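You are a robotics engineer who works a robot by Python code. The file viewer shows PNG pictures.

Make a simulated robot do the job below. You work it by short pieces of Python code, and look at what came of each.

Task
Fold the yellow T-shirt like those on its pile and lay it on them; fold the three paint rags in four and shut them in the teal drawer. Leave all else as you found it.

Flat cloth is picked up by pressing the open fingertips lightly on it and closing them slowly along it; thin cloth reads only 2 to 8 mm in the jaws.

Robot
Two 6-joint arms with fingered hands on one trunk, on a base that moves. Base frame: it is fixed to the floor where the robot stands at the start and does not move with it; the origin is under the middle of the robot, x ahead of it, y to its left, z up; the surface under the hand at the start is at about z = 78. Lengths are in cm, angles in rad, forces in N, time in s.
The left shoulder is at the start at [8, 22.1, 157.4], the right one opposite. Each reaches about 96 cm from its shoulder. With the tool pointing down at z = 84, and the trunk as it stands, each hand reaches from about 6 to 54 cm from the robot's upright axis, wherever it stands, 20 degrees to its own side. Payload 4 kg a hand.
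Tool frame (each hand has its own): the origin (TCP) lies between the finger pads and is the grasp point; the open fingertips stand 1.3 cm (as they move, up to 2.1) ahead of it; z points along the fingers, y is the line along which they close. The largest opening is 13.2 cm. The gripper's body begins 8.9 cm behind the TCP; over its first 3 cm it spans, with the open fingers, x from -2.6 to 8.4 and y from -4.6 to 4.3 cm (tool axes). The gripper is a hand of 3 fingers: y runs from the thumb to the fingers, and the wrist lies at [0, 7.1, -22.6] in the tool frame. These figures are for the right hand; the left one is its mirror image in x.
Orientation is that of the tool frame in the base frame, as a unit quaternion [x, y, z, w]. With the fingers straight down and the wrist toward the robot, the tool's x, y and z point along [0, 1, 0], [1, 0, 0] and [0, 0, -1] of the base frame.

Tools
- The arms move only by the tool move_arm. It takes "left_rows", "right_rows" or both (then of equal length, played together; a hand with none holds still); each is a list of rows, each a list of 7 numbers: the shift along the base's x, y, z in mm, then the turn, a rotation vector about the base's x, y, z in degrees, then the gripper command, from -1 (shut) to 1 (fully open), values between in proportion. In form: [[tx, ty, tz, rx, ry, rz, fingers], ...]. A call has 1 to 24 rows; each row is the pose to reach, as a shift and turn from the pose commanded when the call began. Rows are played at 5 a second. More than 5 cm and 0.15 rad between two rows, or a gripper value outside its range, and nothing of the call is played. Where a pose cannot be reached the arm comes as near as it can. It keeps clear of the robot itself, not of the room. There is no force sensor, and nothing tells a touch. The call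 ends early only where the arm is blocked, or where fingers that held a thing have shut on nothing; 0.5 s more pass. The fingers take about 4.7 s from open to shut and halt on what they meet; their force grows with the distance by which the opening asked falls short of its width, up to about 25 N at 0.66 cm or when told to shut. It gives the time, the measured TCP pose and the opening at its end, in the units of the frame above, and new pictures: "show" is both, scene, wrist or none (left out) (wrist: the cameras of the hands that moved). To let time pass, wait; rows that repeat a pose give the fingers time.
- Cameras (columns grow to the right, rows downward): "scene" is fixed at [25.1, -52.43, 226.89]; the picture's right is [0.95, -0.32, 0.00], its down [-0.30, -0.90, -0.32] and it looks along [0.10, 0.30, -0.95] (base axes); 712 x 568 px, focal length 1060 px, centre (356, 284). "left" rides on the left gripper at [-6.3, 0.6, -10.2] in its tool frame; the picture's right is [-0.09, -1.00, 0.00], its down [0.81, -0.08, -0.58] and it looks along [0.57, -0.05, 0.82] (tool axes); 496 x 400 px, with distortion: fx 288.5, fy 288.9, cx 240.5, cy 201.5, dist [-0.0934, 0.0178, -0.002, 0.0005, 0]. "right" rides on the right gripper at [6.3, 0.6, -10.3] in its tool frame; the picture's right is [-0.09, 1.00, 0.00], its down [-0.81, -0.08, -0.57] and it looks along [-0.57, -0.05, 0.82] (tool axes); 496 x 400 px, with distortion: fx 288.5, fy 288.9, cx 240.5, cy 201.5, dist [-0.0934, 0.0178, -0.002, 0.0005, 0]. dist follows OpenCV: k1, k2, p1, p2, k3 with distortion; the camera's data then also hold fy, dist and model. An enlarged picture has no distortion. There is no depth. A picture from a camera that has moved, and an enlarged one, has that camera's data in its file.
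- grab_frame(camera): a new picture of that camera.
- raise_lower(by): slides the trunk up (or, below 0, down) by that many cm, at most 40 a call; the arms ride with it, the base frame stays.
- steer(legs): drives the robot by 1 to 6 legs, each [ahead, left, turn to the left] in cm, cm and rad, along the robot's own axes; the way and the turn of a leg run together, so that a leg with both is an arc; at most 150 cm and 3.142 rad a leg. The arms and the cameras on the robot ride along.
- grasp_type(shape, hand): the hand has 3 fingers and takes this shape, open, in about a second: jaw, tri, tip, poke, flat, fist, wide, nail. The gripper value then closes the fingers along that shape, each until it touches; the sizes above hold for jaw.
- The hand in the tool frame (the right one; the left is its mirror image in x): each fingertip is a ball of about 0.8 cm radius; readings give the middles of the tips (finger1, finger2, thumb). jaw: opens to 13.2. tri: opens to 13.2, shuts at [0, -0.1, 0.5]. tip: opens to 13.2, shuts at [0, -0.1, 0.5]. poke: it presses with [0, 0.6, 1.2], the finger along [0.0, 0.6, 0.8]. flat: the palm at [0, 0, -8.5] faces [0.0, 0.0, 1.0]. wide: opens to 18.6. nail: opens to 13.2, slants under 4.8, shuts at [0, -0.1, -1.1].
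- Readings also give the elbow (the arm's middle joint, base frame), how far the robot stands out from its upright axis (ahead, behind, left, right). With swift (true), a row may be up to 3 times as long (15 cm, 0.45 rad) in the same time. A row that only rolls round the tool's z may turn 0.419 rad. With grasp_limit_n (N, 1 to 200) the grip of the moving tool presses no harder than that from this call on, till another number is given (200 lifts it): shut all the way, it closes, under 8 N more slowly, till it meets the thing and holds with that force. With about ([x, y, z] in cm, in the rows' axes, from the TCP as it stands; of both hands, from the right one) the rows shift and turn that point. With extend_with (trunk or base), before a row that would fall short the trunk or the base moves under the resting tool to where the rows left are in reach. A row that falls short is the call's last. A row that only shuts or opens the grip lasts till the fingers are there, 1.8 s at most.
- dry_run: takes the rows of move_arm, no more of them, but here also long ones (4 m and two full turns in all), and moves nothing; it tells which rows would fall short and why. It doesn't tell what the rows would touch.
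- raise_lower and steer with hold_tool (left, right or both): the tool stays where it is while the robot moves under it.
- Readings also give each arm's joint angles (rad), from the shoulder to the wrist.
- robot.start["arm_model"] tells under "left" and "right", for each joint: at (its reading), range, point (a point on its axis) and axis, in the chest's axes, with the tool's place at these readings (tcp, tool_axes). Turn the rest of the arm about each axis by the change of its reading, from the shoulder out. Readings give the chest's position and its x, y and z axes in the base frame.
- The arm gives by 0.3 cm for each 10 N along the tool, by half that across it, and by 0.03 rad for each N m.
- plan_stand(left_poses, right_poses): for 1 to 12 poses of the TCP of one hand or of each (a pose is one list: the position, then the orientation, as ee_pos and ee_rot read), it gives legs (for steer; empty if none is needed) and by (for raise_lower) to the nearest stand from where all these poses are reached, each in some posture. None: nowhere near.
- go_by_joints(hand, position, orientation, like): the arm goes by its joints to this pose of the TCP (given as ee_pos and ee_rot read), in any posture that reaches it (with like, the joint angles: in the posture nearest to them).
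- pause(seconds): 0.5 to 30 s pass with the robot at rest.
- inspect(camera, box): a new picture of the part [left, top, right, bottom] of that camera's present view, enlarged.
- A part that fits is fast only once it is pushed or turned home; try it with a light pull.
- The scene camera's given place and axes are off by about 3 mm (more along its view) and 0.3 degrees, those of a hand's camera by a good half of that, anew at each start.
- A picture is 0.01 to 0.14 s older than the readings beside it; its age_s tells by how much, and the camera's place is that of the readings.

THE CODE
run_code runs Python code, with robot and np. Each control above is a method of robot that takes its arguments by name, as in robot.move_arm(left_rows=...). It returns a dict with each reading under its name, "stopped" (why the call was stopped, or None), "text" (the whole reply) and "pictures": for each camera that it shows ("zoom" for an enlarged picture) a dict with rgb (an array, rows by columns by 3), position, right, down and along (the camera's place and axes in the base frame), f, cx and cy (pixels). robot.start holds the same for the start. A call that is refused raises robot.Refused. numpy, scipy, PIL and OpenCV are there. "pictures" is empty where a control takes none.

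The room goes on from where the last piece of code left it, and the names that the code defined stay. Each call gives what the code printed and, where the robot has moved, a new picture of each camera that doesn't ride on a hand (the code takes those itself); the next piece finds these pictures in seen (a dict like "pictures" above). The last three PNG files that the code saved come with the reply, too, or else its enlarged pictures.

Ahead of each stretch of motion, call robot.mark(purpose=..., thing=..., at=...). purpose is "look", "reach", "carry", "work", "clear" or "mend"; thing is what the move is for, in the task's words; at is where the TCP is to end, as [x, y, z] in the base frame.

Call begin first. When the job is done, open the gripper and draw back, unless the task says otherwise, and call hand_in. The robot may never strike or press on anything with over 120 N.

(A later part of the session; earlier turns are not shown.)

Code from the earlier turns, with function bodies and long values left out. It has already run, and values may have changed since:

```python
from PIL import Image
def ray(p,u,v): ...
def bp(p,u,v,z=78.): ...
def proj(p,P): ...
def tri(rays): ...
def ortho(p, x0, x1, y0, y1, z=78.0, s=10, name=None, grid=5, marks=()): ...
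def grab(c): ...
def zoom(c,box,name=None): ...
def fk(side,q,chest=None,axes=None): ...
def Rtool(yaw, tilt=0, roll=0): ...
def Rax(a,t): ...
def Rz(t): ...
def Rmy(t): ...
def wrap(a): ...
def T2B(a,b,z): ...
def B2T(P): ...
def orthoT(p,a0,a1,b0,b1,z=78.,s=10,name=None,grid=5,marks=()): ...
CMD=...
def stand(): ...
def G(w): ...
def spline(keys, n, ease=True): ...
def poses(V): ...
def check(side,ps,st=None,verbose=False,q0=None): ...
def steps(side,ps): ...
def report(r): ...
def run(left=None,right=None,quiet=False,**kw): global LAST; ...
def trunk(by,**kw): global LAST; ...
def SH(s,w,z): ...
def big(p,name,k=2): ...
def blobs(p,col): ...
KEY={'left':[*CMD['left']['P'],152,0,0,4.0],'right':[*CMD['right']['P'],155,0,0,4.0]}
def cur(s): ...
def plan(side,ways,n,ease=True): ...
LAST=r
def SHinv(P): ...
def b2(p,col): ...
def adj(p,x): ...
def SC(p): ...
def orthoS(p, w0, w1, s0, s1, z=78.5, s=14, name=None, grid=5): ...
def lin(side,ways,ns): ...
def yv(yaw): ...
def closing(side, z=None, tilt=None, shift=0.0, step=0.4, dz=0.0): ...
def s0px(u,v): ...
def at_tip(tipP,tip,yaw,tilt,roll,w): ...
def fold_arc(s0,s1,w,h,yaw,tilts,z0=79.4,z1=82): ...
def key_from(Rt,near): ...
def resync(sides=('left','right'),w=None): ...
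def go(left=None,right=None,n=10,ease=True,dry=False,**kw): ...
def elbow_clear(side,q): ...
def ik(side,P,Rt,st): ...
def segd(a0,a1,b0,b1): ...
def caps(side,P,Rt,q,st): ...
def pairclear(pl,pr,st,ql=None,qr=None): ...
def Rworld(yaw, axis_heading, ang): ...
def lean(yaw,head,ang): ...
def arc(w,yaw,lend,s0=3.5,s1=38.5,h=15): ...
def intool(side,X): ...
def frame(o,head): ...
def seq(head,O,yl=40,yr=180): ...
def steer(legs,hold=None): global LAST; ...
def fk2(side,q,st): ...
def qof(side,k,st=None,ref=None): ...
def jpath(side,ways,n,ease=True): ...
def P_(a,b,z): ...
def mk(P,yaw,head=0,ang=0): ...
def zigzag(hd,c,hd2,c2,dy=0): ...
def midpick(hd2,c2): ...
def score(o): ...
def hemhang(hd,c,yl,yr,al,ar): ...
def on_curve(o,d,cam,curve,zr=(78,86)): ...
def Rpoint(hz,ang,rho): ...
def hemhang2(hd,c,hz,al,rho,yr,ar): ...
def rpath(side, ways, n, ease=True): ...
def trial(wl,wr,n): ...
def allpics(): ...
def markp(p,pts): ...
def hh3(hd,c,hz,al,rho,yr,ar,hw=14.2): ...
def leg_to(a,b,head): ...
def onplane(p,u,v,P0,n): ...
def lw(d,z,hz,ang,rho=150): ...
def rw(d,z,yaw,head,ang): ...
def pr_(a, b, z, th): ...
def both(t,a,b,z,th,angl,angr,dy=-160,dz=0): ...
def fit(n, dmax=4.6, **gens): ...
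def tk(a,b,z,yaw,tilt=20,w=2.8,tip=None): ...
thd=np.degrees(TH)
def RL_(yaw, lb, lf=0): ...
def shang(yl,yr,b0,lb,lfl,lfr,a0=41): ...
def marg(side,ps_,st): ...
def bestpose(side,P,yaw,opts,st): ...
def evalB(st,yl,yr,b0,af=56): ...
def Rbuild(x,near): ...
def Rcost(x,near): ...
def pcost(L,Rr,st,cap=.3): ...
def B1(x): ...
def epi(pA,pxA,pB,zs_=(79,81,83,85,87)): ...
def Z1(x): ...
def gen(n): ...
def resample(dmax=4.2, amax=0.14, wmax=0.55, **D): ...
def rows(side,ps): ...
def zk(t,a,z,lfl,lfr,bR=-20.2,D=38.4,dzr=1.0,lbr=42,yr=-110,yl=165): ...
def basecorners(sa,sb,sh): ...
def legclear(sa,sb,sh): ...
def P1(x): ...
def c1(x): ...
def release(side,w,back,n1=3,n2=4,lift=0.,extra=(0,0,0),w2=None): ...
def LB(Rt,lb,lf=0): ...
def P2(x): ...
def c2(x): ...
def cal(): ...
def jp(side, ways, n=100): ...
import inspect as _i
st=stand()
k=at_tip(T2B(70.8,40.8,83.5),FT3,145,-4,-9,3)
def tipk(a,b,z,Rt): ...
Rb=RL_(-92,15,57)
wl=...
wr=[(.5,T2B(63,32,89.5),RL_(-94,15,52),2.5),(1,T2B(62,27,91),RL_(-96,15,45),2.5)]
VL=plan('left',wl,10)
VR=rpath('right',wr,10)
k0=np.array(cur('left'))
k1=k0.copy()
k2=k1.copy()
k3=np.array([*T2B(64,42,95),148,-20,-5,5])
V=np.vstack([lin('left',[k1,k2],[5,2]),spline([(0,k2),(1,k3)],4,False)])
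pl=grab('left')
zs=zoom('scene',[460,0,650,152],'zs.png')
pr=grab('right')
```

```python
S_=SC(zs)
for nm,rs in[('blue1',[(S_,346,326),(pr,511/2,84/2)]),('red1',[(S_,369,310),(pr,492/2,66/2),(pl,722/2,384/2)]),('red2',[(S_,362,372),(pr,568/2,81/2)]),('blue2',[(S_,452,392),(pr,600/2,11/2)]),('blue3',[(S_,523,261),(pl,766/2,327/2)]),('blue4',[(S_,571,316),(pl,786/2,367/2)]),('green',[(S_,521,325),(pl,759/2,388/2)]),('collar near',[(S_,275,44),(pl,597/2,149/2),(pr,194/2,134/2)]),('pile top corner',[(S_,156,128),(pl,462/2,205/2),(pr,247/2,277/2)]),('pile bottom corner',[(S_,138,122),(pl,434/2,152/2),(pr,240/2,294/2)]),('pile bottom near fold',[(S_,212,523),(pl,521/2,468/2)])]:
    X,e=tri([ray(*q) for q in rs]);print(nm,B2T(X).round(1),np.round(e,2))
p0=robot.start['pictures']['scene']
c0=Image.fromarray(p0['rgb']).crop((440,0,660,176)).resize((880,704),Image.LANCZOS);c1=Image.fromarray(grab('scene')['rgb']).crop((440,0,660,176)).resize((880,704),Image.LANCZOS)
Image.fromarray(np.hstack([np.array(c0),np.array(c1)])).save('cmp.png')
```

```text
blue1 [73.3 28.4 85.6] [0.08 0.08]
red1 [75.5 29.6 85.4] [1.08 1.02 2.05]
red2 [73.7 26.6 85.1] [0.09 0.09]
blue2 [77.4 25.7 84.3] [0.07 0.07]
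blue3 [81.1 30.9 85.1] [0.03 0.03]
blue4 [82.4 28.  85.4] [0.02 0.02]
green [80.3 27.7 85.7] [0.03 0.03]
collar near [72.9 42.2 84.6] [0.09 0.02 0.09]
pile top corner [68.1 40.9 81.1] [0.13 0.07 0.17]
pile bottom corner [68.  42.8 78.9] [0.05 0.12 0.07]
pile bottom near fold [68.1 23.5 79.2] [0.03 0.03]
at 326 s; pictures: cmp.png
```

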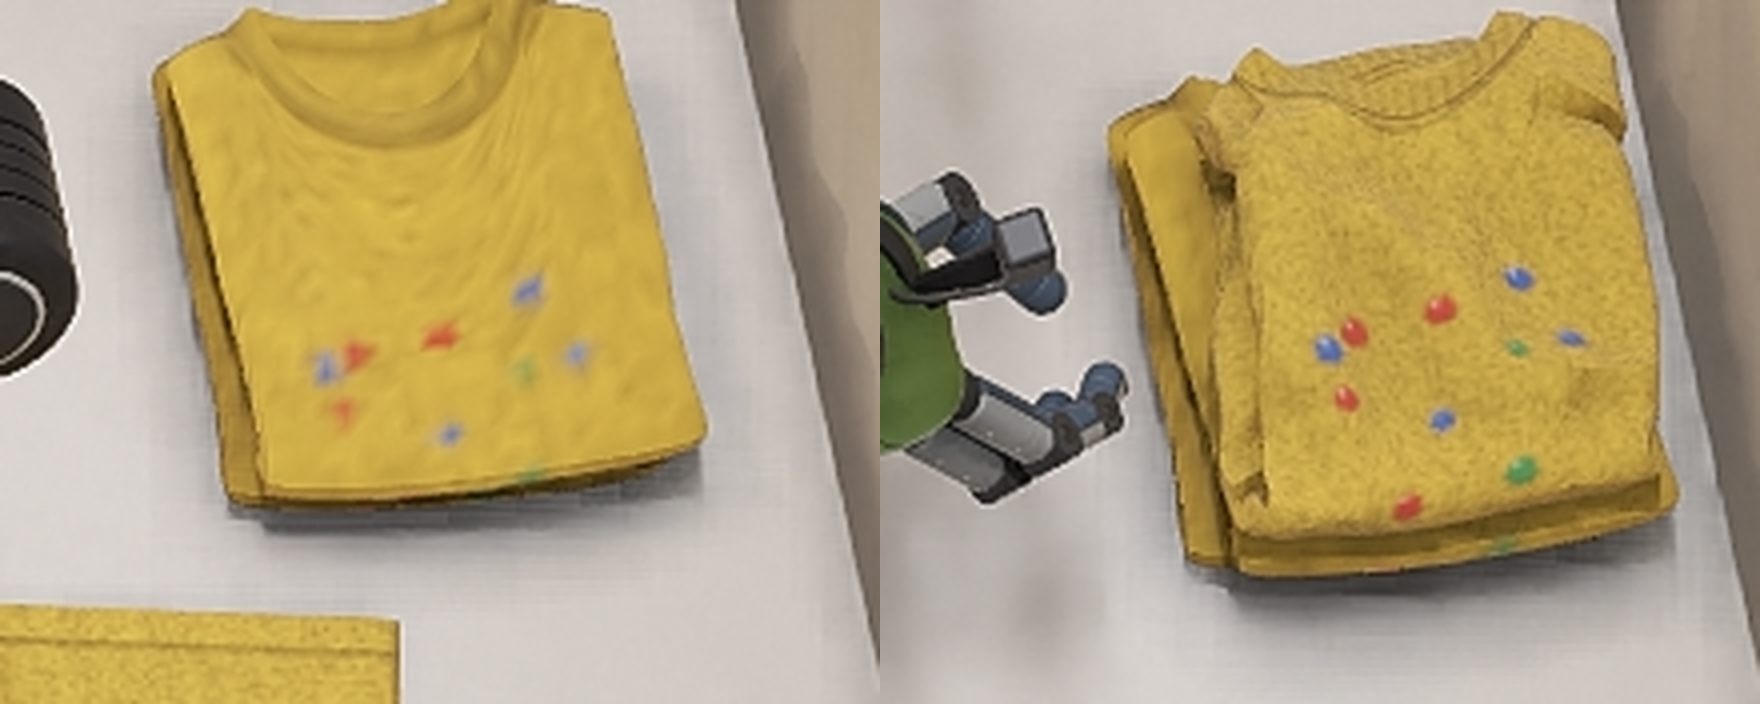

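```python
S0=SC(p0)
for nm,a,b,z in[('top far fold',(705,435),(1678-880,500),80.6),('bottom near fold',(230,497),(1188-880,557),79.0),('bottom shoulder',(153,75),(1108-880,130),79),('top near fold',(268,490),(1236-880,568),80.6)]:
    A=B2T(bp(S0,a[0]/4+440,a[1]/4,z));B=B2T(bp(S0,b[0]/4+440,b[1]/4,z));print(nm,A.round(1),B.round(1),(A-B).round(1))
Rp=RL_(-100,25,32);F8=np.array([0,4.8,.5])
def fk_(a,b,z,Rt,F=F8):return T2B(a,b,z)-Rt@F
wr=[(.45,fk_(76,18,89,RL_(-98,21,38)),RL_(-98,21,38),6.5),(.8,fk_(83,19.6,84.5,Rp),Rp,8),(1,fk_(83,20.8,80.5,Rp),Rp,8)]
VR=fit(10,right=lambda n:rpath('right',wr,n))['right'];print(len(VR))
P=wr[-1][1]
for nm,t in[('f1',[1.2,4.8,.5]),('f2',[-1.2,4.8,.5]),('th',[0,-4.9,.45]),('cam',[6.3,.6,-10.3]),('wrist',[0,7.1,-22.6])]:print(nm,B2T(P+Rp@t).round(1))
go(None,VR,dry=True);
```

```text
top far fold [83.8 26.4 80.6] [86.8 23.2 80.6] [-3.   3.1  0. ]
bottom near fold [65.6 26.6 79. ] [68.2 23.7 79. ] [-2.6  2.9  0. ]
bottom shoulder [65.4 45.5 79. ] [68.  42.7 79. ] [-2.6  2.8  0. ]
top near fold [66.8 25.9 80.6] [69.6 22.3 80.6] [-2.8  3.6  0. ]
10
f1 [84.  20.7 81.1]
f2 [82.  20.9 79.9]
th [81.5 29.6 84.2]
cam [82.2 19.8 93.6]
wrist [71.5  9.4 97.2]
right margin,jump (0.35, 0.16) step [4.09, 0.05]
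ok
at 326 s; pictures: scene
```

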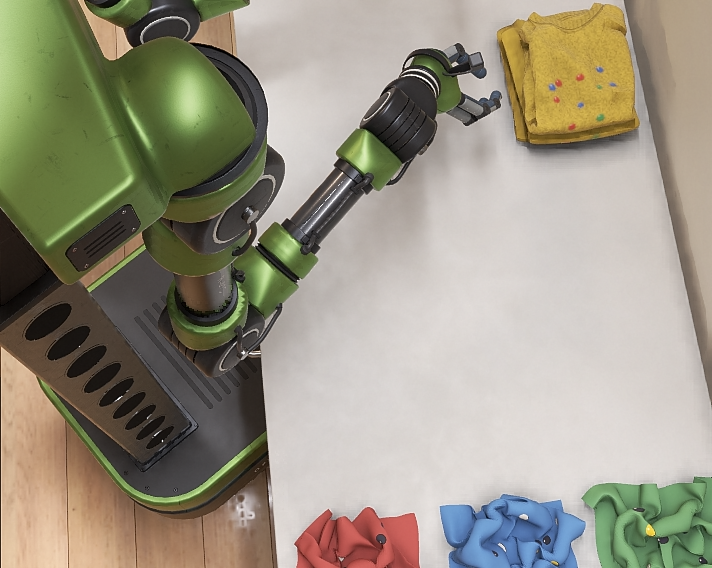

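```python
Rp=RL_(-100,28,32)
wr=[(.45,fk_(76,18,89,RL_(-98,22,38)),RL_(-98,22,38),6.5),(.78,fk_(83,20.4,84.5,Rp),Rp,8),(1,fk_(83,21.3,80.2,Rp),Rp,8)]
VR=fit(11,right=lambda n:rpath('right',wr,n))['right']
k0=VR[-1];d=T2B(-2.8,3.5,0)-T2B(0,0,0)
V2=np.array([k0+np.r_[d*s,0,0,0,0] for s in(.12,.3,.5,.7,.88,1)])
robot.mark(purpose='mend',thing='pile of shirts (slide it back to its place)',at=[float(x) for x in V2[-1][:3]])
r=go(None,np.vstack([VR,V2]))
pr=grab('right');big(pr,'r.png')
def cmp0(box=(440,0,660,176)):
    c0=Image.fromarray(p0['rgb']).crop(box).resize((880,704),Image.LANCZOS);c1=Image.fromarray(grab('scene')['rgb']).crop(box).resize((880,704),Image.LANCZOS)
    Image.fromarray(np.hstack([np.array(c0),np.array(c1)])).save('cmp.png')
cmp0()
```

```text
right margin,jump (0.35, 0.17) step [3.71, 0.054]
t 330.0 stopped None stand (8.0, 8.08, 0.393, 137.99)
  left [71.4  27.46 94.97] T [64.  41.9 95. ] err [-0.03 -0.07 -0.03] [-0.2  0.  -0.5] w 4.95 [[-1.18, 3.31, 0.51], [1.23, 3.3, 0.53], [-0.04, -3.43, 0.37]] q [-0.353, 0.386, 0.0, 1.566, 0.536, -1.03, 2.473]
  right [83.48 11.42 82.56] T [79.2 28.8 82.6] err [ 0.01 -0.05 -0.05] [-0.   0.2 -0.2] w 8.07 [[1.22, 4.89, 0.48], [-1.19, 4.89, 0.52], [0.05, -4.94, 0.4]] q [0.241, 0.232, 0.0, 1.274, 1.244, -0.916, 1.143]
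at 330 s; pictures: scene, r.png, cmp.png
```

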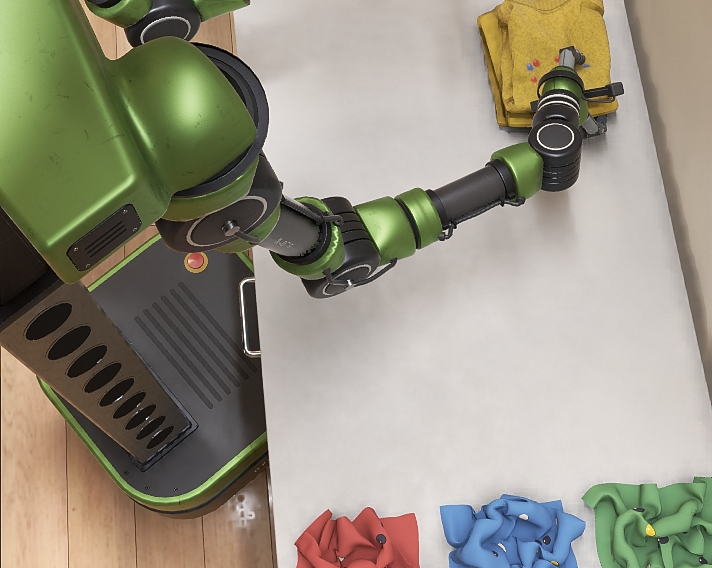

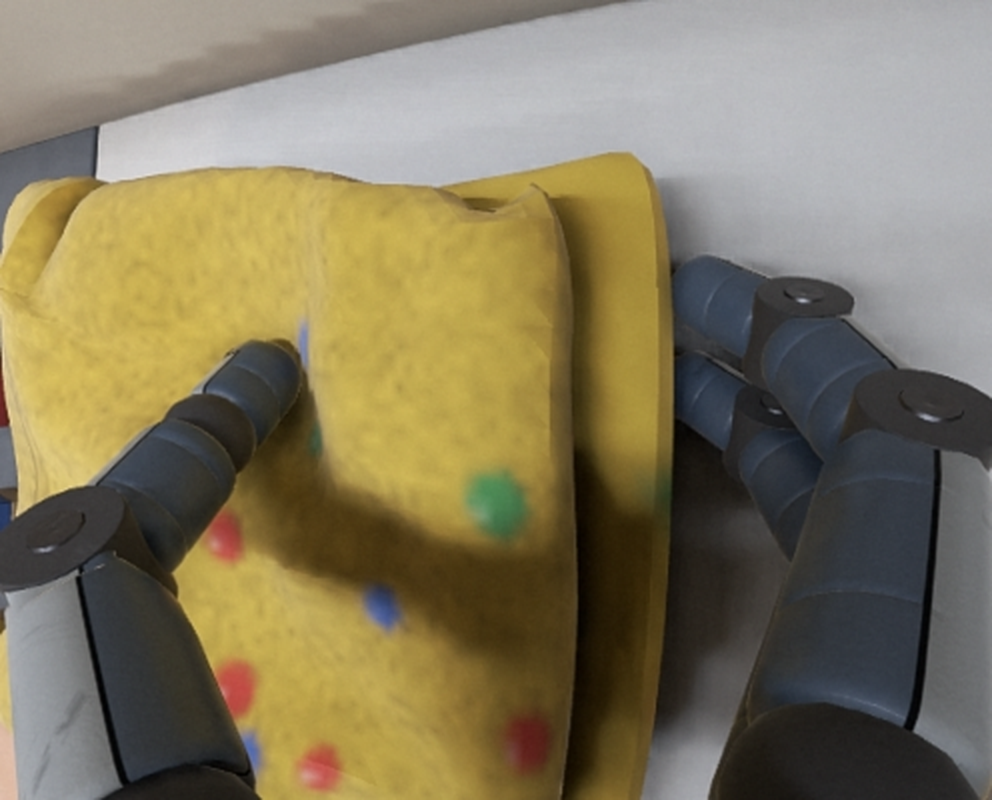

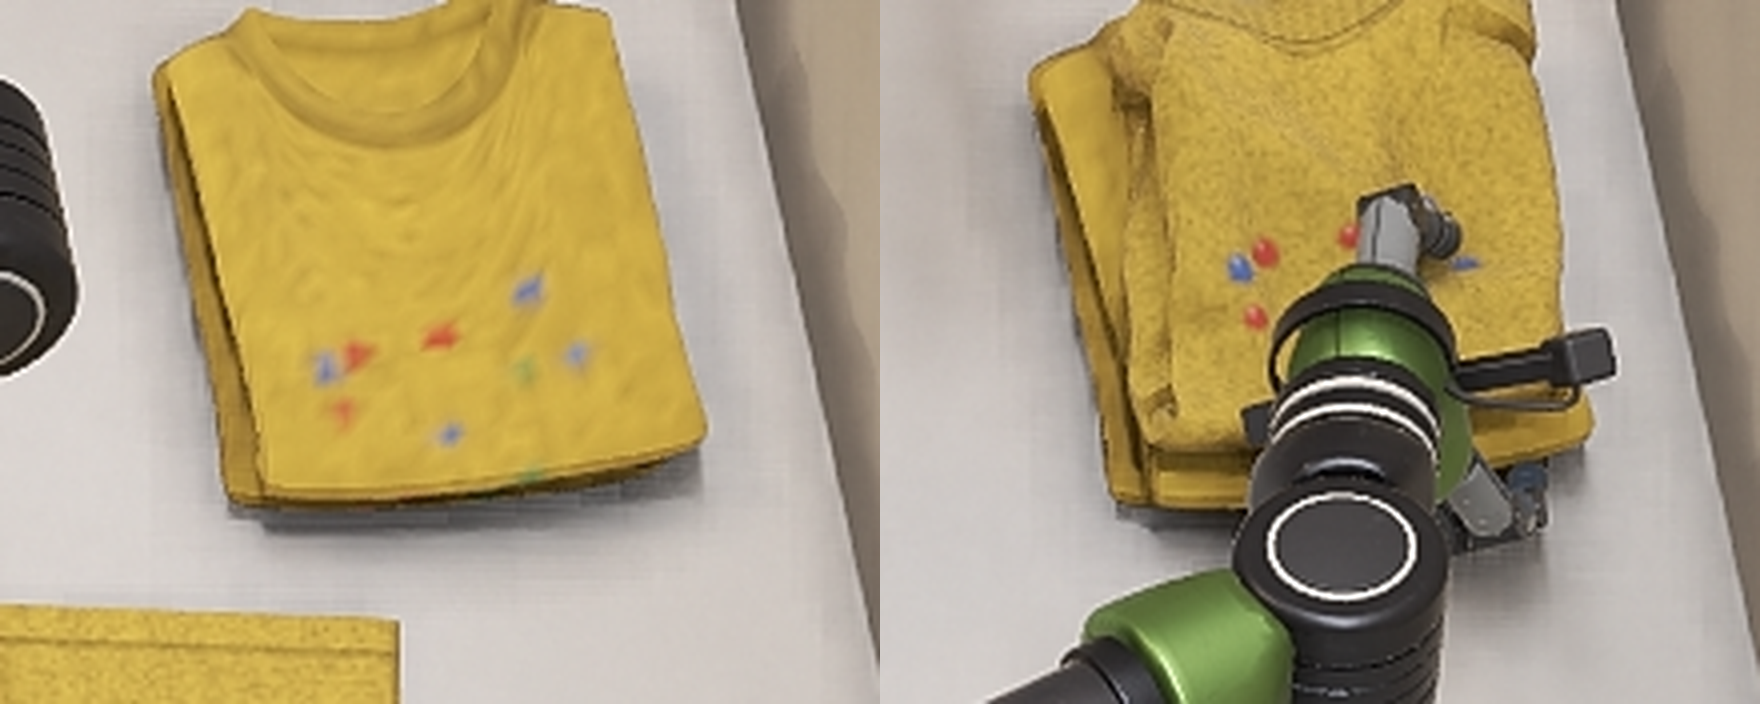

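```python
k0=np.array(cur('right'));d=T2B(-.7,-.9,0)-T2B(0,0,0)
k1=k0+np.r_[d,0,0,0,0];k2=k1+np.r_[0,0,3,0,0,0,0];k3=k2+np.r_[T2B(-4,-4,0)-T2B(0,0,0)+[0,0,5],0,0,0,-2]
VR=lin('right',[k1,k2,k3],[2,2,3])
robot.mark(purpose='clear',thing='yellow T-shirt',at=[float(x) for x in k3[:3]])
r=go(None,VR)
pr=grab('right');big(pr,'r.png');pl=grab('left');big(pl,'l.png');zs=zoom('scene',[440,0,660,176],'zs.png')
```

```text
right margin,jump (0.8, 0.11) step [2.52, 0.0]
t 332.1 stopped None stand (8.0, 8.07, 0.393, 137.99)
  left [71.4  27.48 94.96] T [64.  41.9 95. ] err [-0.03 -0.05 -0.04] [-0.2  0.  -0.5] w 4.95 [[-1.18, 3.31, 0.51], [1.23, 3.3, 0.53], [-0.04, -3.43, 0.37]] q [-0.353, 0.386, 0.0, 1.564, 0.538, -1.03, 2.471]
  right [77.85  7.64 90.51] T [74.5 23.9 90.5] err [ 0.01 -0.03 -0.1 ] [ 0.   0.4 -0.3] w 6.03 [[1.16, 3.78, 0.52], [-1.2, 3.91, 0.47], [0.04, -3.99, 0.43]] q [0.314, 0.059, 0.0, 1.726, 1.103, -1.091, 1.414]
at 332 s; pictures: scene, r.png, l.png, zs.png
```

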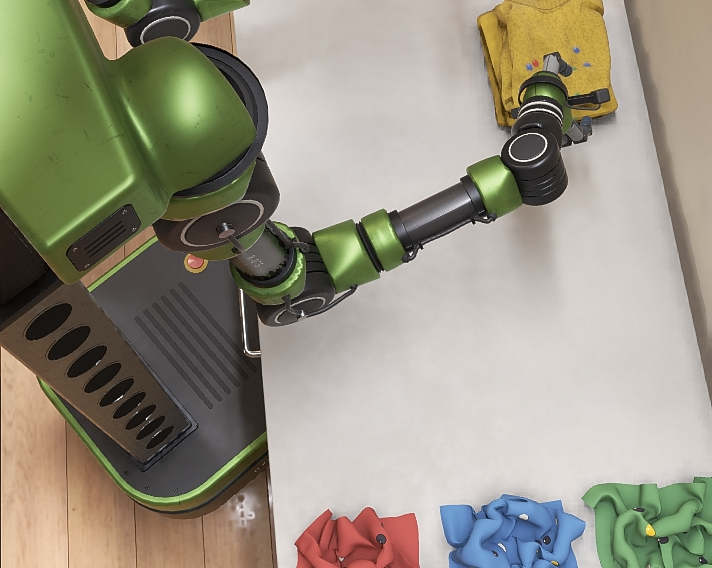

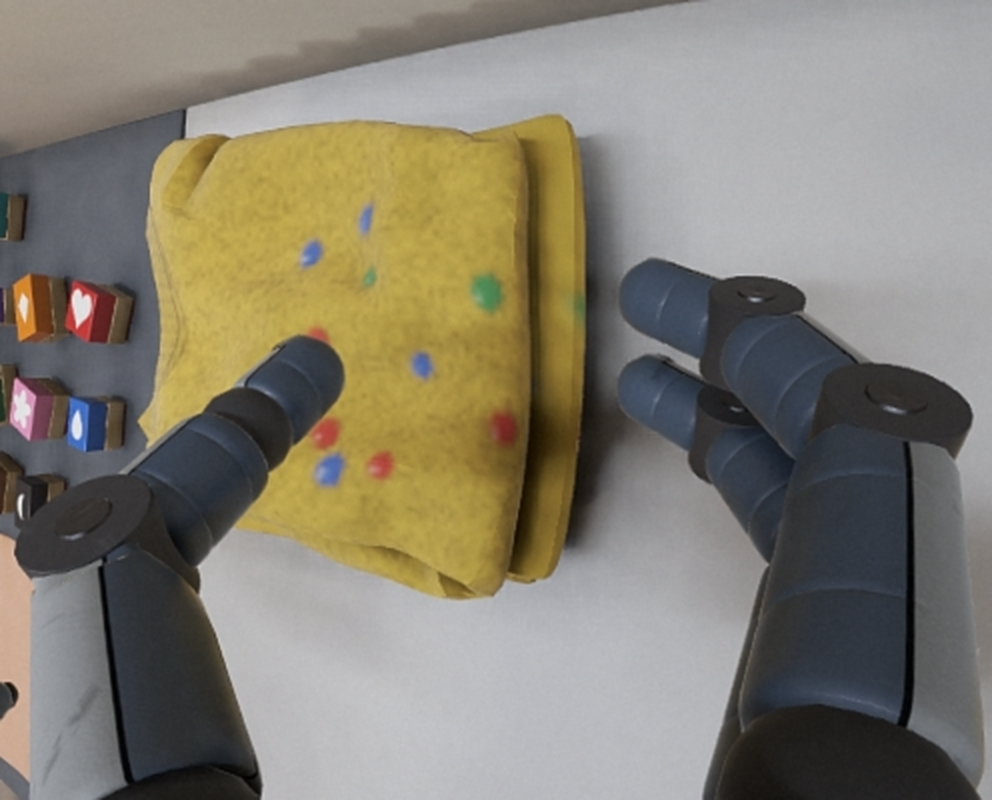

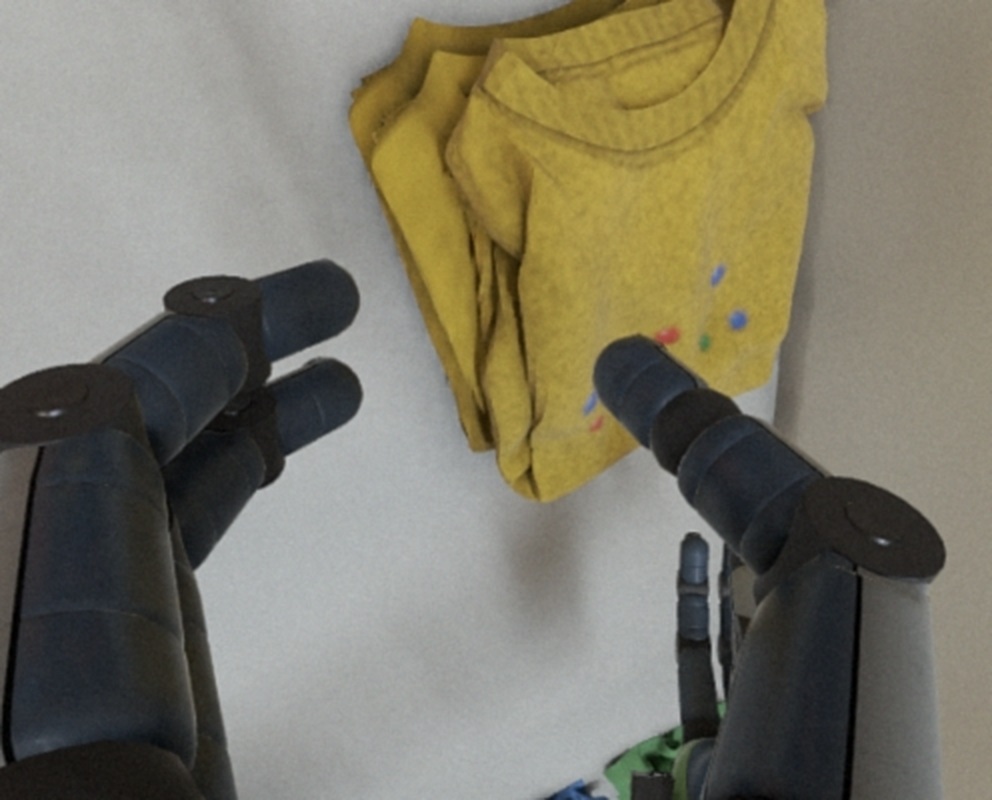

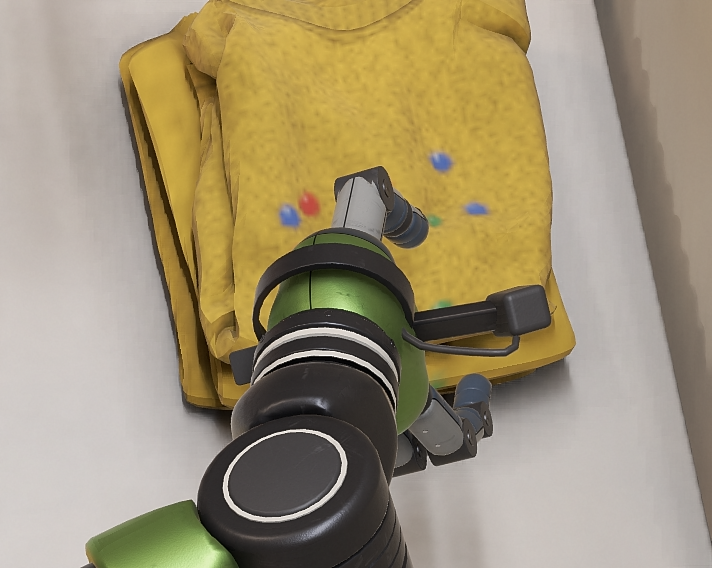

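```python
S_=SC(zs)
for nm,rs in[('blue3',[(S_,440,161),(pl,718/2,274/2),(pr,311/2,253/2)]),('blue4',[(S_,476,209),(pl,738/2,320/2),(pr,366/2,218/2)]),('green',[(pl,705/2,342/2),(pr,370/2,277/2)]),('blue1',[(S_,289,214),(pr,329/2,469/2)]),('red',[(S_,309,204),(pr,326/2,432/2)])]:
    X,e=tri([ray(*q) for q in rs]);print(nm,B2T(X).round(1),np.round(e,2))
z1=zoom('scene',[285,470,435,568],'z1.png');z2=zoom('scene',[430,470,600,568],'z2.png');z3=zoom('scene',[570,465,712,568],'z3.png')
```

```text
blue3 [78.3 34.9 84.7] [0.04 0.12 0.15]
blue4 [79.4 32.  84.9] [0.06 0.06 0.12]
green [77.3 31.6 84.9] [0.12 0.12]
blue1 [70.4 32.1 85.9] [0.1 0.1]
red [71.5 32.9 85.3] [0.08 0.08]
at 332 s; pictures: z1.png, z2.png, z3.png
```

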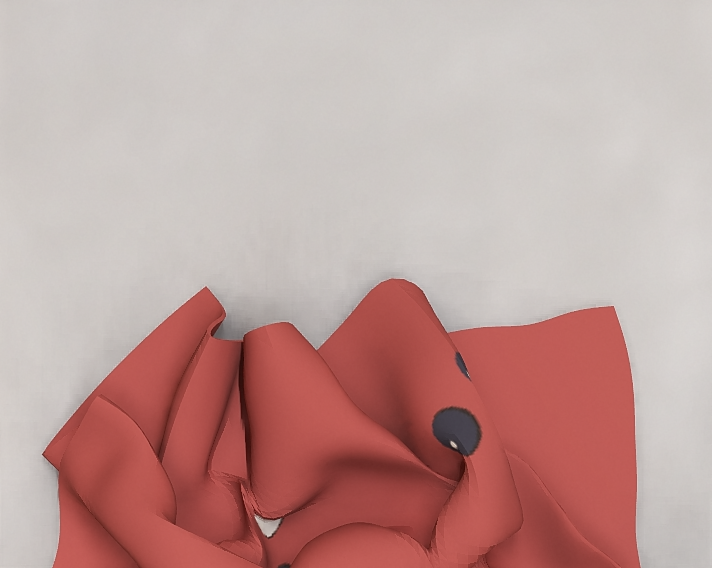

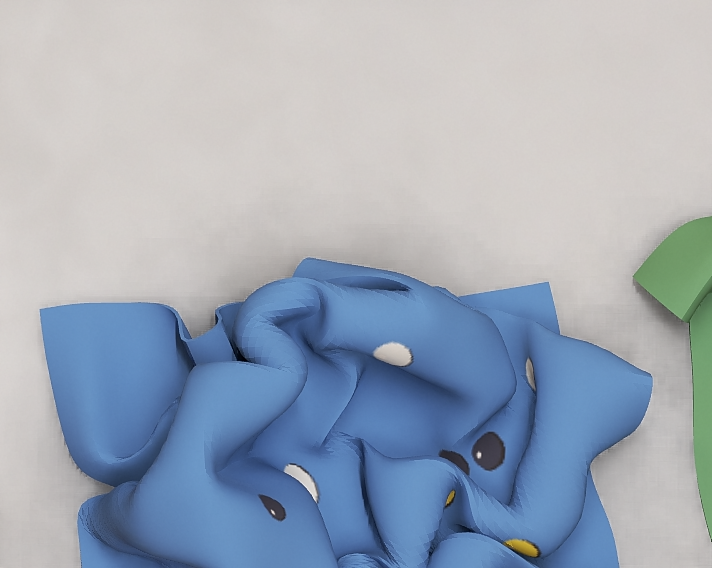

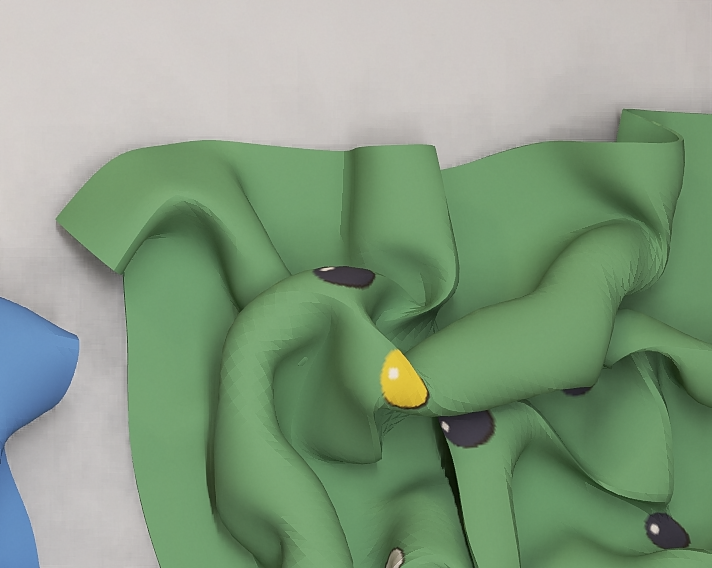

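```python
for nm,z,px in[('red near',z1,(206,288)),('red near2',z1,(43,455)),('red far',z1,(613,307)),('blue near',z2,(40,308)),('blue far',z2,(548,283)),('green near',z3,(57,220))]:
    print(nm,[B2T(bp(SC(z),*px,h)).round(1) for h in(78.3,81)])
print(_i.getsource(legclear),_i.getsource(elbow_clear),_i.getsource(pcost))
print(robot.start['arm_model']['right'])
print({k:v for k,v in LAST.items() if 'stands' in k or 'axis' in k})
import time
t0=time.time();ik('left',T2B(50,0,90),Rtool(120),stand());print(time.time()-t0)
```

```text
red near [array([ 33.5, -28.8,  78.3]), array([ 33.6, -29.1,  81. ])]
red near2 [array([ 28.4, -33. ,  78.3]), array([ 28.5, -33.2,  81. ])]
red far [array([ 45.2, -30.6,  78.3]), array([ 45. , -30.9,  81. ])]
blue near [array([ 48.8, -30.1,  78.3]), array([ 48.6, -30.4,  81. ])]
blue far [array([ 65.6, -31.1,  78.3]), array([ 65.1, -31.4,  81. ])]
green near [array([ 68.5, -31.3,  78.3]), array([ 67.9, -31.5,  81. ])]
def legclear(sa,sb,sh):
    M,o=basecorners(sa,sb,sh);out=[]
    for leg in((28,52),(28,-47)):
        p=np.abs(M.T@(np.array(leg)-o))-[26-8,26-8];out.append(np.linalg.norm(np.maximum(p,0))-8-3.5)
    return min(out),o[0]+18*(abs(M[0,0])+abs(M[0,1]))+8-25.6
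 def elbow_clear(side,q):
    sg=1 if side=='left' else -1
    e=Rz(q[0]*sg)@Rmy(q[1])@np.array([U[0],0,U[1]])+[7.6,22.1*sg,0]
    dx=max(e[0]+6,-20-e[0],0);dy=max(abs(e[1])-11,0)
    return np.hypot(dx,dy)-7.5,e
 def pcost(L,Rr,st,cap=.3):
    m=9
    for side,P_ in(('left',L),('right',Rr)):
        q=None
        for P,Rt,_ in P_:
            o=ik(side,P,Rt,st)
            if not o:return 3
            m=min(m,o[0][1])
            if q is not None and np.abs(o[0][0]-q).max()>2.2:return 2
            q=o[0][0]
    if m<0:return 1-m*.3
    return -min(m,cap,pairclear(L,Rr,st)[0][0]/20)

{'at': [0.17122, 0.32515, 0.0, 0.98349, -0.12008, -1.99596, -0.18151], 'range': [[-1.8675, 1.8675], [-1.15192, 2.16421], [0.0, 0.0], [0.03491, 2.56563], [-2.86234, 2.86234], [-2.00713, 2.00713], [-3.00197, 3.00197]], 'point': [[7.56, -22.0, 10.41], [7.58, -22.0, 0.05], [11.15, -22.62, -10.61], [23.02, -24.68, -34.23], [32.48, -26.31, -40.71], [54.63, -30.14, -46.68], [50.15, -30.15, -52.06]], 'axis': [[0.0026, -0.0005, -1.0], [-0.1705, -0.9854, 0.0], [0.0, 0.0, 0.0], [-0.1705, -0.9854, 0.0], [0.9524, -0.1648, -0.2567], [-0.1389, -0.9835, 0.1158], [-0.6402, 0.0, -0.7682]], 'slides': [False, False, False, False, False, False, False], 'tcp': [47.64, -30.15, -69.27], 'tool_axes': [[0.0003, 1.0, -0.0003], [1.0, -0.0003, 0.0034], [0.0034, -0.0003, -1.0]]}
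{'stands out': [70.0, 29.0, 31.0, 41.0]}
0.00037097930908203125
at 332 s; pictures: none, as the robot has not moved
```

```python
def ST(a,b,hT,z):
    B=T2B(a,b,0);return (B[0],B[1],np.radians(hT+thd),z)
def bestR(side,P,yT,st,dy=(0,-20,20,-40,40),rl=(0,-12,12,-24,24)):
    out=[]
    for d in dy:
        for ro in rl:
            Rt=Rtool(yT+thd+d,0,ro);o=ik(side,P,Rt,st)
            if o:out.append((min(o[0][1],.4)-abs(d)/400-abs(ro)/200,o[0][1],d,ro))
    return max(out) if out else(-9,-9,0,0)
G={'red':((43.8,-32.2),45,(33.5,-31),120),'blue':((64,-32.6),45,(50.3,-31.6),135),'greenN':((69.5,-33),135,(69,-48),225),'green':((85,-34),60,(69.5,-33),135)}
for nm,(pl_,yl,pr_,yr) in G.items():
    res=[]
    for a in(-4,2,8,14):
      for b in(-15,-8,0,8):
        for h in(0,-15,-30,-45):
          if legclear(a,b,np.radians(h))[0]<3 and legclear(a,b,h)[0]<3:continue
          for z in(132,140,148):
            s_=ST(a,b,h,z);L=bestR('left',T2B(*pl_,79.3),yl,s_);R_=bestR('right',T2B(*pr_,79.3),yr,s_)
            res.append((round(min(L[0],R_[0]),2),a,b,h,z,np.round(L[1:],2).tolist(),np.round(R_[1:],2).tolist()))
    res.sort(key=lambda x:-x[0]);print(nm);[print('  ',x) for x in res[:8]]
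```

```text
red
   (0.4, -4, -15, 0, 140, [0.45, 0.0, 0.0], [0.42, 0.0, 0.0])
   (0.4, -4, -15, -15, 148, [0.56, 0.0, 0.0], [0.52, 0.0, 0.0])
   (0.4, -4, -15, -30, 148, [0.5, 0.0, 0.0], [0.58, 0.0, 0.0])
   (0.4, -4, -15, -45, 148, [0.44, 0.0, 0.0], [0.62, 0.0, 0.0])
   (0.4, -4, -8, -15, 140, [0.5, 0.0, 0.0], [0.47, 0.0, 0.0])
   (0.4, -4, -8, -30, 140, [0.42, 0.0, 0.0], [0.57, 0.0, 0.0])
   (0.4, -4, -8, -30, 148, [0.63, 0.0, 0.0], [0.59, 0.0, 0.0])
   (0.4, -4, -8, -45, 148, [0.54, 0.0, 0.0], [0.67, 0.0, 0.0])
blue
   (0.4, 8, -15, -15, 140, [0.43, 0.0, 0.0], [0.55, 0.0, 0.0])
   (0.4, 8, -15, -30, 148, [0.51, 0.0, 0.0], [0.67, 0.0, 0.0])
   (0.4, 8, -15, -45, 148, [0.42, 0.0, 0.0], [0.69, 0.0, 0.0])
   (0.4, 8, -8, -30, 140, [0.44, 0.0, 0.0], [0.66, 0.0, 0.0])
   (0.4, 8, -8, -45, 148, [0.55, 0.0, 0.0], [0.73, 0.0, 0.0])
   (0.4, 8, 0, -30, 132, [0.42, 0.0, 0.0], [0.54, 0.0, 0.0])
   (0.4, 8, 0, -45, 140, [0.48, 0.0, 0.0], [0.65, 0.0, 0.0])
   (0.4, 14, -15, 0, 140, [0.42, 0.0, 0.0], [0.41, 0.0, 0.0])
greenN
   (0.35, 2, -15, -15, 132, [0.55, -20.0, 0.0], [0.53, 0.0, 0.0])
   (0.35, 8, -15, 0, 132, [0.52, -20.0, 0.0], [0.54, 0.0, 0.0])
   (0.35, 8, -15, -15, 132, [0.45, -20.0, 0.0], [0.65, 0.0, 0.0])
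   (0.35, 8, -15, -15, 140, [0.56, -20.0, 0.0], [0.61, 0.0, 0.0])
   (0.35, 8, -15, -30, 132, [0.43, -20.0, 0.0], [0.51, 0.0, 0.0])
   (0.35, 14, -15, 0, 132, [0.41, -20.0, 0.0], [0.47, 0.0, 0.0])
   (0.35, 14, -15, 0, 140, [0.52, -20.0, 0.0], [0.66, 0.0, 0.0])
   (0.35, 14, -15, -15, 140, [0.44, -20.0, 0.0], [0.74, 0.0, 0.0])
green
   (0.4, 14, -15, -30, 132, [0.4, 0.0, 0.0], [0.69, 0.0, 0.0])
   (0.4, 14, -8, -45, 132, [0.42, 0.0, 0.0], [0.62, 0.0, 0.0])
   (0.35, 14, -15, -45, 132, [0.47, 20.0, 0.0], [0.58, 0.0, 0.0])
   (0.35, 14, 0, -45, 132, [0.42, 20.0, 0.0], [0.59, 0.0, 0.0])
   (0.34, 14, -15, -45, 140, [0.46, 0.0, 0.0], [0.48, 0.0, -12.0])
   (0.34, 14, -8, -30, 132, [0.5, 0.0, -12.0], [0.74, 0.0, 0.0])
   (0.34, 14, -8, -45, 140, [0.4, 20.0, 0.0], [0.5, 0.0, -12.0])
   (np.float64(0.33), 14, -15, -30, 140, [0.39, 0.0, -12.0], [0.64, 0.0, 0.0])
at 332 s; pictures: none, as the robot has not moved
```

```python
st=stand()
for yaw in(95,105,115):
    print(yaw,[ (lambda o:round(float(o[0][1]),2) if o else None)(ik('left',T2B(71.3,35,85),Rtool(yaw,0,ro),st)) for ro in(-15,-22,-30)])
# where should the right hand be (relative to the robot) so that after the steer it looks at the rags?
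s1=ST(8,-8,-30,138)
def carry(P,Rt,s_from,s_to):
    M=Rz(s_to[2]-s_from[2]);return M@(np.array(P)-[s_from[0],s_from[1],0])+[s_to[0],s_to[1],s_to[3]-s_from[3]],M@Rt
for nm in('left','right'):
    P,Rt=carry(CMD[nm]['P'],CMD[nm]['R'],st,s1);print(nm,B2T(P).round(1),np.round(key_from(Rt,np.array(cur(nm)[3:6])+[-65,0,0]),0))
```

```text
95 [0.23, 0.47, 0.63]
105 [0.35, 0.53, 0.67]
115 [0.42, 0.56, 0.67]
left [ 62.  -46.5  95. ] [ 83. -20.  -5.]
right [ 50.2 -63.7  90.6] [-157.  -25.   35.]
at 332 s; pictures: none, as the robot has not moved
```

```python
def RT(yT,lf=0,lb=0):return RL_(yT+thd,lb,lf)
def layscore(s_,bc,ab,yl=135,yr=225,verbose=False):
    m=[]
    for a,z,lfs in[(21,102,(0,15,30,45)),(40,96,(0,15,30)),(ab+19,92,(0,15,30)),(ab+2,79.5,(0,10))]:
        best=(-9,0)
        for lf in lfs:
            oL=ik('left',T2B(a,bc+13.5,z),RT(yl,lf),s_);oR=ik('right',T2B(a,bc-13.5,z),RT(yr,lf),s_)
            if oL and oR:best=max(best,(round(float(min(oL[0][1],oR[0][1],.45)),2),-lf))
        m.append(best)
    return m
res=[]
for a in(-10,-6,-2,2):
  for b in(-8,-2,3):
    for h in(0,-10,-20):
      for z in(138,144,150,156):
        m=layscore(ST(a,b,h,z),3,45);res.append((min(x[0] for x in m),a,b,h,z,m))
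res.sort(key=lambda x:-x[0]);[print(x) for x in res[:25]];
```

```text
(0.31, -10, 3, 0, 156, [(0.31, -30), (0.45, 0), (0.45, -30), (0.45, -10)])
(0.22, -6, 3, 0, 156, [(0.22, -30), (0.45, 0), (0.45, -15), (0.45, 0)])
(0.21, -10, 3, 0, 150, [(0.21, -45), (0.45, 0), (0.45, -15), (0.45, 0)])
(0.18, -6, 3, -10, 156, [(0.18, -15), (0.3, 0), (0.45, -30), (0.45, -10)])
(0.16, -2, 3, 0, 156, [(0.16, 0), (0.35, 0), (0.45, 0), (0.45, 0)])
(0.15, -6, 3, 0, 150, [(0.15, -45), (0.45, 0), (0.45, 0), (0.45, 0)])
(0.15, 2, 3, 0, 156, [(0.15, -15), (0.4, -30), (0.45, 0), (0.45, 0)])
(0.12, -10, -2, 0, 156, [(0.12, 0), (0.45, 0), (0.45, -30), (0.45, -10)])
(0.12, -2, 3, -10, 156, [(0.12, 0), (0.18, 0), (0.45, -15), (0.45, 0)])
(0.1, -10, -2, 0, 150, [(0.1, 0), (0.42, 0), (0.45, -15), (0.45, 0)])
(0.1, -10, 3, -10, 150, [(0.1, -30), (0.45, 0), (0.45, -30), (0.45, 0)])
(0.1, -2, 3, 0, 150, [(0.1, -30), (0.36, 0), (0.45, 0), (0.45, 0)])
(0.08, -6, -2, 0, 156, [(0.08, 0), (0.45, 0), (0.45, -15), (0.45, 0)])
(0.07, -10, 3, -10, 156, [(0.2, -15), (0.45, 0), (0.07, -30), (0.31, -10)])
(0.07, -6, 3, -10, 150, [(0.07, -30), (0.32, 0), (0.45, -15), (0.45, 0)])
(0.06, -10, 3, 0, 144, [(0.06, -45), (0.45, 0), (0.45, 0), (0.45, 0)])
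(0.05, -10, -8, -10, 150, [(0.05, -30), (0.3, 0), (0.42, -30), (0.45, 0)])
(0.05, -10, 3, -10, 144, [(0.05, -45), (0.45, 0), (0.45, -15), (0.45, 0)])
(0.05, -6, 3, 0, 144, [(0.05, -45), (0.44, 0), (0.45, 0), (0.45, 0)])
(0.05, 2, -8, 0, 156, [(0.05, -15), (0.14, 0), (0.45, 0), (0.45, 0)])
(0.04, -2, -8, -10, 156, [(0.04, -15), (0.13, 0), (0.45, -15), (0.45, 0)])
(0.03, -6, -2, 0, 150, [(0.03, 0), (0.39, 0), (0.45, 0), (0.45, 0)])
(0.01, -10, 3, -20, 150, [(0.01, -30), (0.32, 0), (0.18, -30), (0.45, -10)])
(0.01, -6, -2, -10, 156, [(0.01, -30), (0.28, 0), (0.45, -30), (0.45, -10)])
(-0.0, -10, -2, -20, 150, [(-0.0, -30), (0.33, 0), (0.04, -30), (0.45, -10)])
at 332 s; pictures: none, as the robot has not moved
```

```python
def layscore2(s_,bc,af,yl=135,yr=225,half=13.5):
    m=[]
    for a,z,lfs in[(af+33,111,(20,35,50)),(af+15,102,(10,25,40)),(af-3,92,(0,15,30)),(af+14,80,(15,30))]:
        row=[]
        for s,sg,y in(('left',1,yl),('right',-1,yr)):
            best=(-9,0,0)
            for lf in lfs:
              for dy in(0,20,-20):
                o=ik(s,T2B(a,bc+sg*half,z),RT(y+dy,lf),s_)
                if o:best=max(best,(round(float(min(o[0][1],.45))-abs(dy)/1000,2),-lf,dy))
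            row.append(best)
        m.append(min(row))
    return m
for bc,af in[(-6,30),(-6,47),(0,38)]:
  res=[]
  for a in(-6,0,6):
    for b in(-14,-8,-2):
      for h in(0,-10,-20):
        for z in(138,144,150):
          s_=ST(a,b,h,z);m=layscore2(s_,bc,af)
          g=[round(min(bestR('left',T2B(*G[n][0],79.3),G[n][1],s_)[0],bestR('right',T2B(*G[n][2],79.3),G[n][3],s_)[0]),2) for n in('red','blue')]
          res.append((min(min(x[0] for x in m),g[0] if af==30 else g[1]),a,b,h,z,[x[0] for x in m],g))
  res.sort(key=lambda x:-x[0]);print(bc,af);[print('  ',x) for x in res[:8]];
```

```text
-6 30
   (0.28, 0, -8, 0, 150, [0.45, 0.36, 0.33, 0.3], [0.28, -9])
   (0.26, 6, -8, 0, 150, [0.43, 0.26, 0.26, 0.29], [0.34, -9])
   (0.25, -6, -8, 0, 144, [0.45, 0.38, 0.25, 0.43], [0.29, -9])
   (0.25, -6, -8, -10, 150, [0.45, 0.42, 0.25, 0.35], [np.float64(0.25), -9])
   (0.25, -6, -2, -10, 144, [0.45, 0.31, 0.25, 0.33], [0.28, -9])
   (0.24, 6, -2, -10, 150, [0.35, 0.25, 0.24, 0.36], [np.float64(0.3), -9])
   (0.23, 0, -2, -10, 150, [0.45, 0.3, 0.31, 0.34], [0.23, -9])
   (0.22, 0, -2, -20, 150, [0.43, 0.25, 0.26, 0.22], [0.34, -9])
-6 47
   (0.27, 0, -14, -10, 138, [0.45, 0.41, 0.27, 0.45], [np.float64(0.36), 0.29])
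   (np.float64(0.25), -6, -14, -20, 138, [0.45, 0.45, 0.31, 0.45], [0.35, np.float64(0.25)])
   (0.23, 0, -8, -10, 138, [0.45, 0.42, 0.25, 0.45], [0.4, 0.23])
   (0.23, 6, -14, 0, 144, [0.45, 0.45, 0.24, 0.45], [0.4, 0.23])
   (0.23, 6, -2, -20, 144, [0.45, 0.34, 0.25, 0.36], [np.float64(0.39), 0.23])
   (0.22, 6, -8, 0, 138, [0.45, 0.39, 0.22, 0.45], [np.float64(0.37), 0.23])
   (0.2, 0, -14, -20, 138, [0.45, 0.32, 0.2, 0.45], [0.35, 0.34])
   (0.2, 0, -14, -20, 144, [0.45, 0.44, 0.2, 0.45], [0.4, 0.29])
0 38
   (0.2, 0, -14, -20, 144, [0.45, 0.29, 0.2, 0.4], [0.4, 0.29])
   (0.18, -6, -14, -10, 138, [0.45, 0.37, 0.22, 0.44], [np.float64(0.37), 0.18])
   (0.17, 6, -14, -10, 150, [0.45, 0.33, 0.17, 0.3], [0.4, np.float64(0.18)])
   (0.16, 0, -14, 0, 138, [0.45, 0.32, 0.16, 0.43], [np.float64(0.37), np.float64(0.19)])
   (0.16, 0, -8, -20, 144, [0.45, 0.27, 0.16, 0.28], [0.4, 0.23])
   (0.15, 6, -14, -20, 150, [0.45, 0.24, 0.15, 0.24], [0.4, 0.29])
   (0.14, -6, -14, -20, 138, [0.45, 0.33, 0.14, 0.45], [0.35, np.float64(0.25)])
   (0.14, 6, -14, -10, 144, [0.45, 0.24, 0.14, 0.23], [0.4, 0.29])
at 332 s; pictures: none, as the robot has not moved
```

```python
st=stand();s1=ST(0,-11,-12,144)
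print(legclear(0,-11,-12+thd))
PL,RLt=carry(T2B(46,-29,96),RT(50),s1,st);PR,RRt=carry(T2B(32,-30,96),RT(135),s1,st)
print(B2T(PL).round(1),B2T(PR).round(1),ik('left',PL,RLt,st)[0],ik('right',PR,RRt,st))
Rpat=Rtool(103,0,-20)
def pk(a,b,z):return T2B(a,b,z)-Rpat@[0,0,.5]
wl1=[(.6,pk(70.6,36.5,88.5),Rpat,5.5),(1,pk(71.3,35.5,84.5),Rpat,5.5)]
wr_all=[(.5,T2B(58,20,93),RT(-130,18,14),4),(1,PR,RRt,3)]
NL=fit(8,left=lambda n:rpath('left',wl1,n))['left'];print(len(NL))
k=NL[-1];save=(dict(CMD['left']),list(KEY['left']))
def after(side,k,fn):
    sv=(dict(CMD[side]),list(KEY[side]));CMD[side]['P']=np.array(k[:3]);CMD[side]['R']=Rtool(*k[3:6]);KEY[side]=list(k)
    try:return fn()
    finally:CMD[side].update(sv[0]);KEY[side]=sv[1]
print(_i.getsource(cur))
NL2=after('left',k,lambda:rpath('left',[(.25,pk(70.6,35.5,89),Rpat,5),(1,PL,RLt,3)],10))
VL=np.vstack([NL,NL2]);VR=rpath('right',wr_all,len(VL))
print(VL.round(1)[[0,7,8,9,-1]],pairclear(poses(VL),poses(VR),st))
go(VL,VR,dry=True);
```

```text
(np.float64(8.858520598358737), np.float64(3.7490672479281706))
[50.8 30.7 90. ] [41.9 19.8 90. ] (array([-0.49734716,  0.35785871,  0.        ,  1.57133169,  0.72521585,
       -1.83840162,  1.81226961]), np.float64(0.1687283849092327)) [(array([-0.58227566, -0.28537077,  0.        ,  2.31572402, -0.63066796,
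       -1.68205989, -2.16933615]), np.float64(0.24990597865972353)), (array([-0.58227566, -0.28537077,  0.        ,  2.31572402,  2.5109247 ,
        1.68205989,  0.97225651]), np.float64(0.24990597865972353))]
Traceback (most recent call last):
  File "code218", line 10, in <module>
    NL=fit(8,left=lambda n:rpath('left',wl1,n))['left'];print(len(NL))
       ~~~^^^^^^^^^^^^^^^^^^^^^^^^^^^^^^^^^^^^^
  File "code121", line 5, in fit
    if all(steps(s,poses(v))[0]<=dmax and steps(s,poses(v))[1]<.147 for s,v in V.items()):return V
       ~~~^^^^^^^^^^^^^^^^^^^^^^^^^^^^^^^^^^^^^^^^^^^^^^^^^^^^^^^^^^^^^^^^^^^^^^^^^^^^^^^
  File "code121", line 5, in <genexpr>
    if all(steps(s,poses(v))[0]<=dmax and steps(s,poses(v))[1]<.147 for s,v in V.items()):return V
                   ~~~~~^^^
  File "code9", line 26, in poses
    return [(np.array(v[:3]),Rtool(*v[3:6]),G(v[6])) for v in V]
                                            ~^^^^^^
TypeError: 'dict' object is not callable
at 332 s; pictures: none, as the robot has not moved
```

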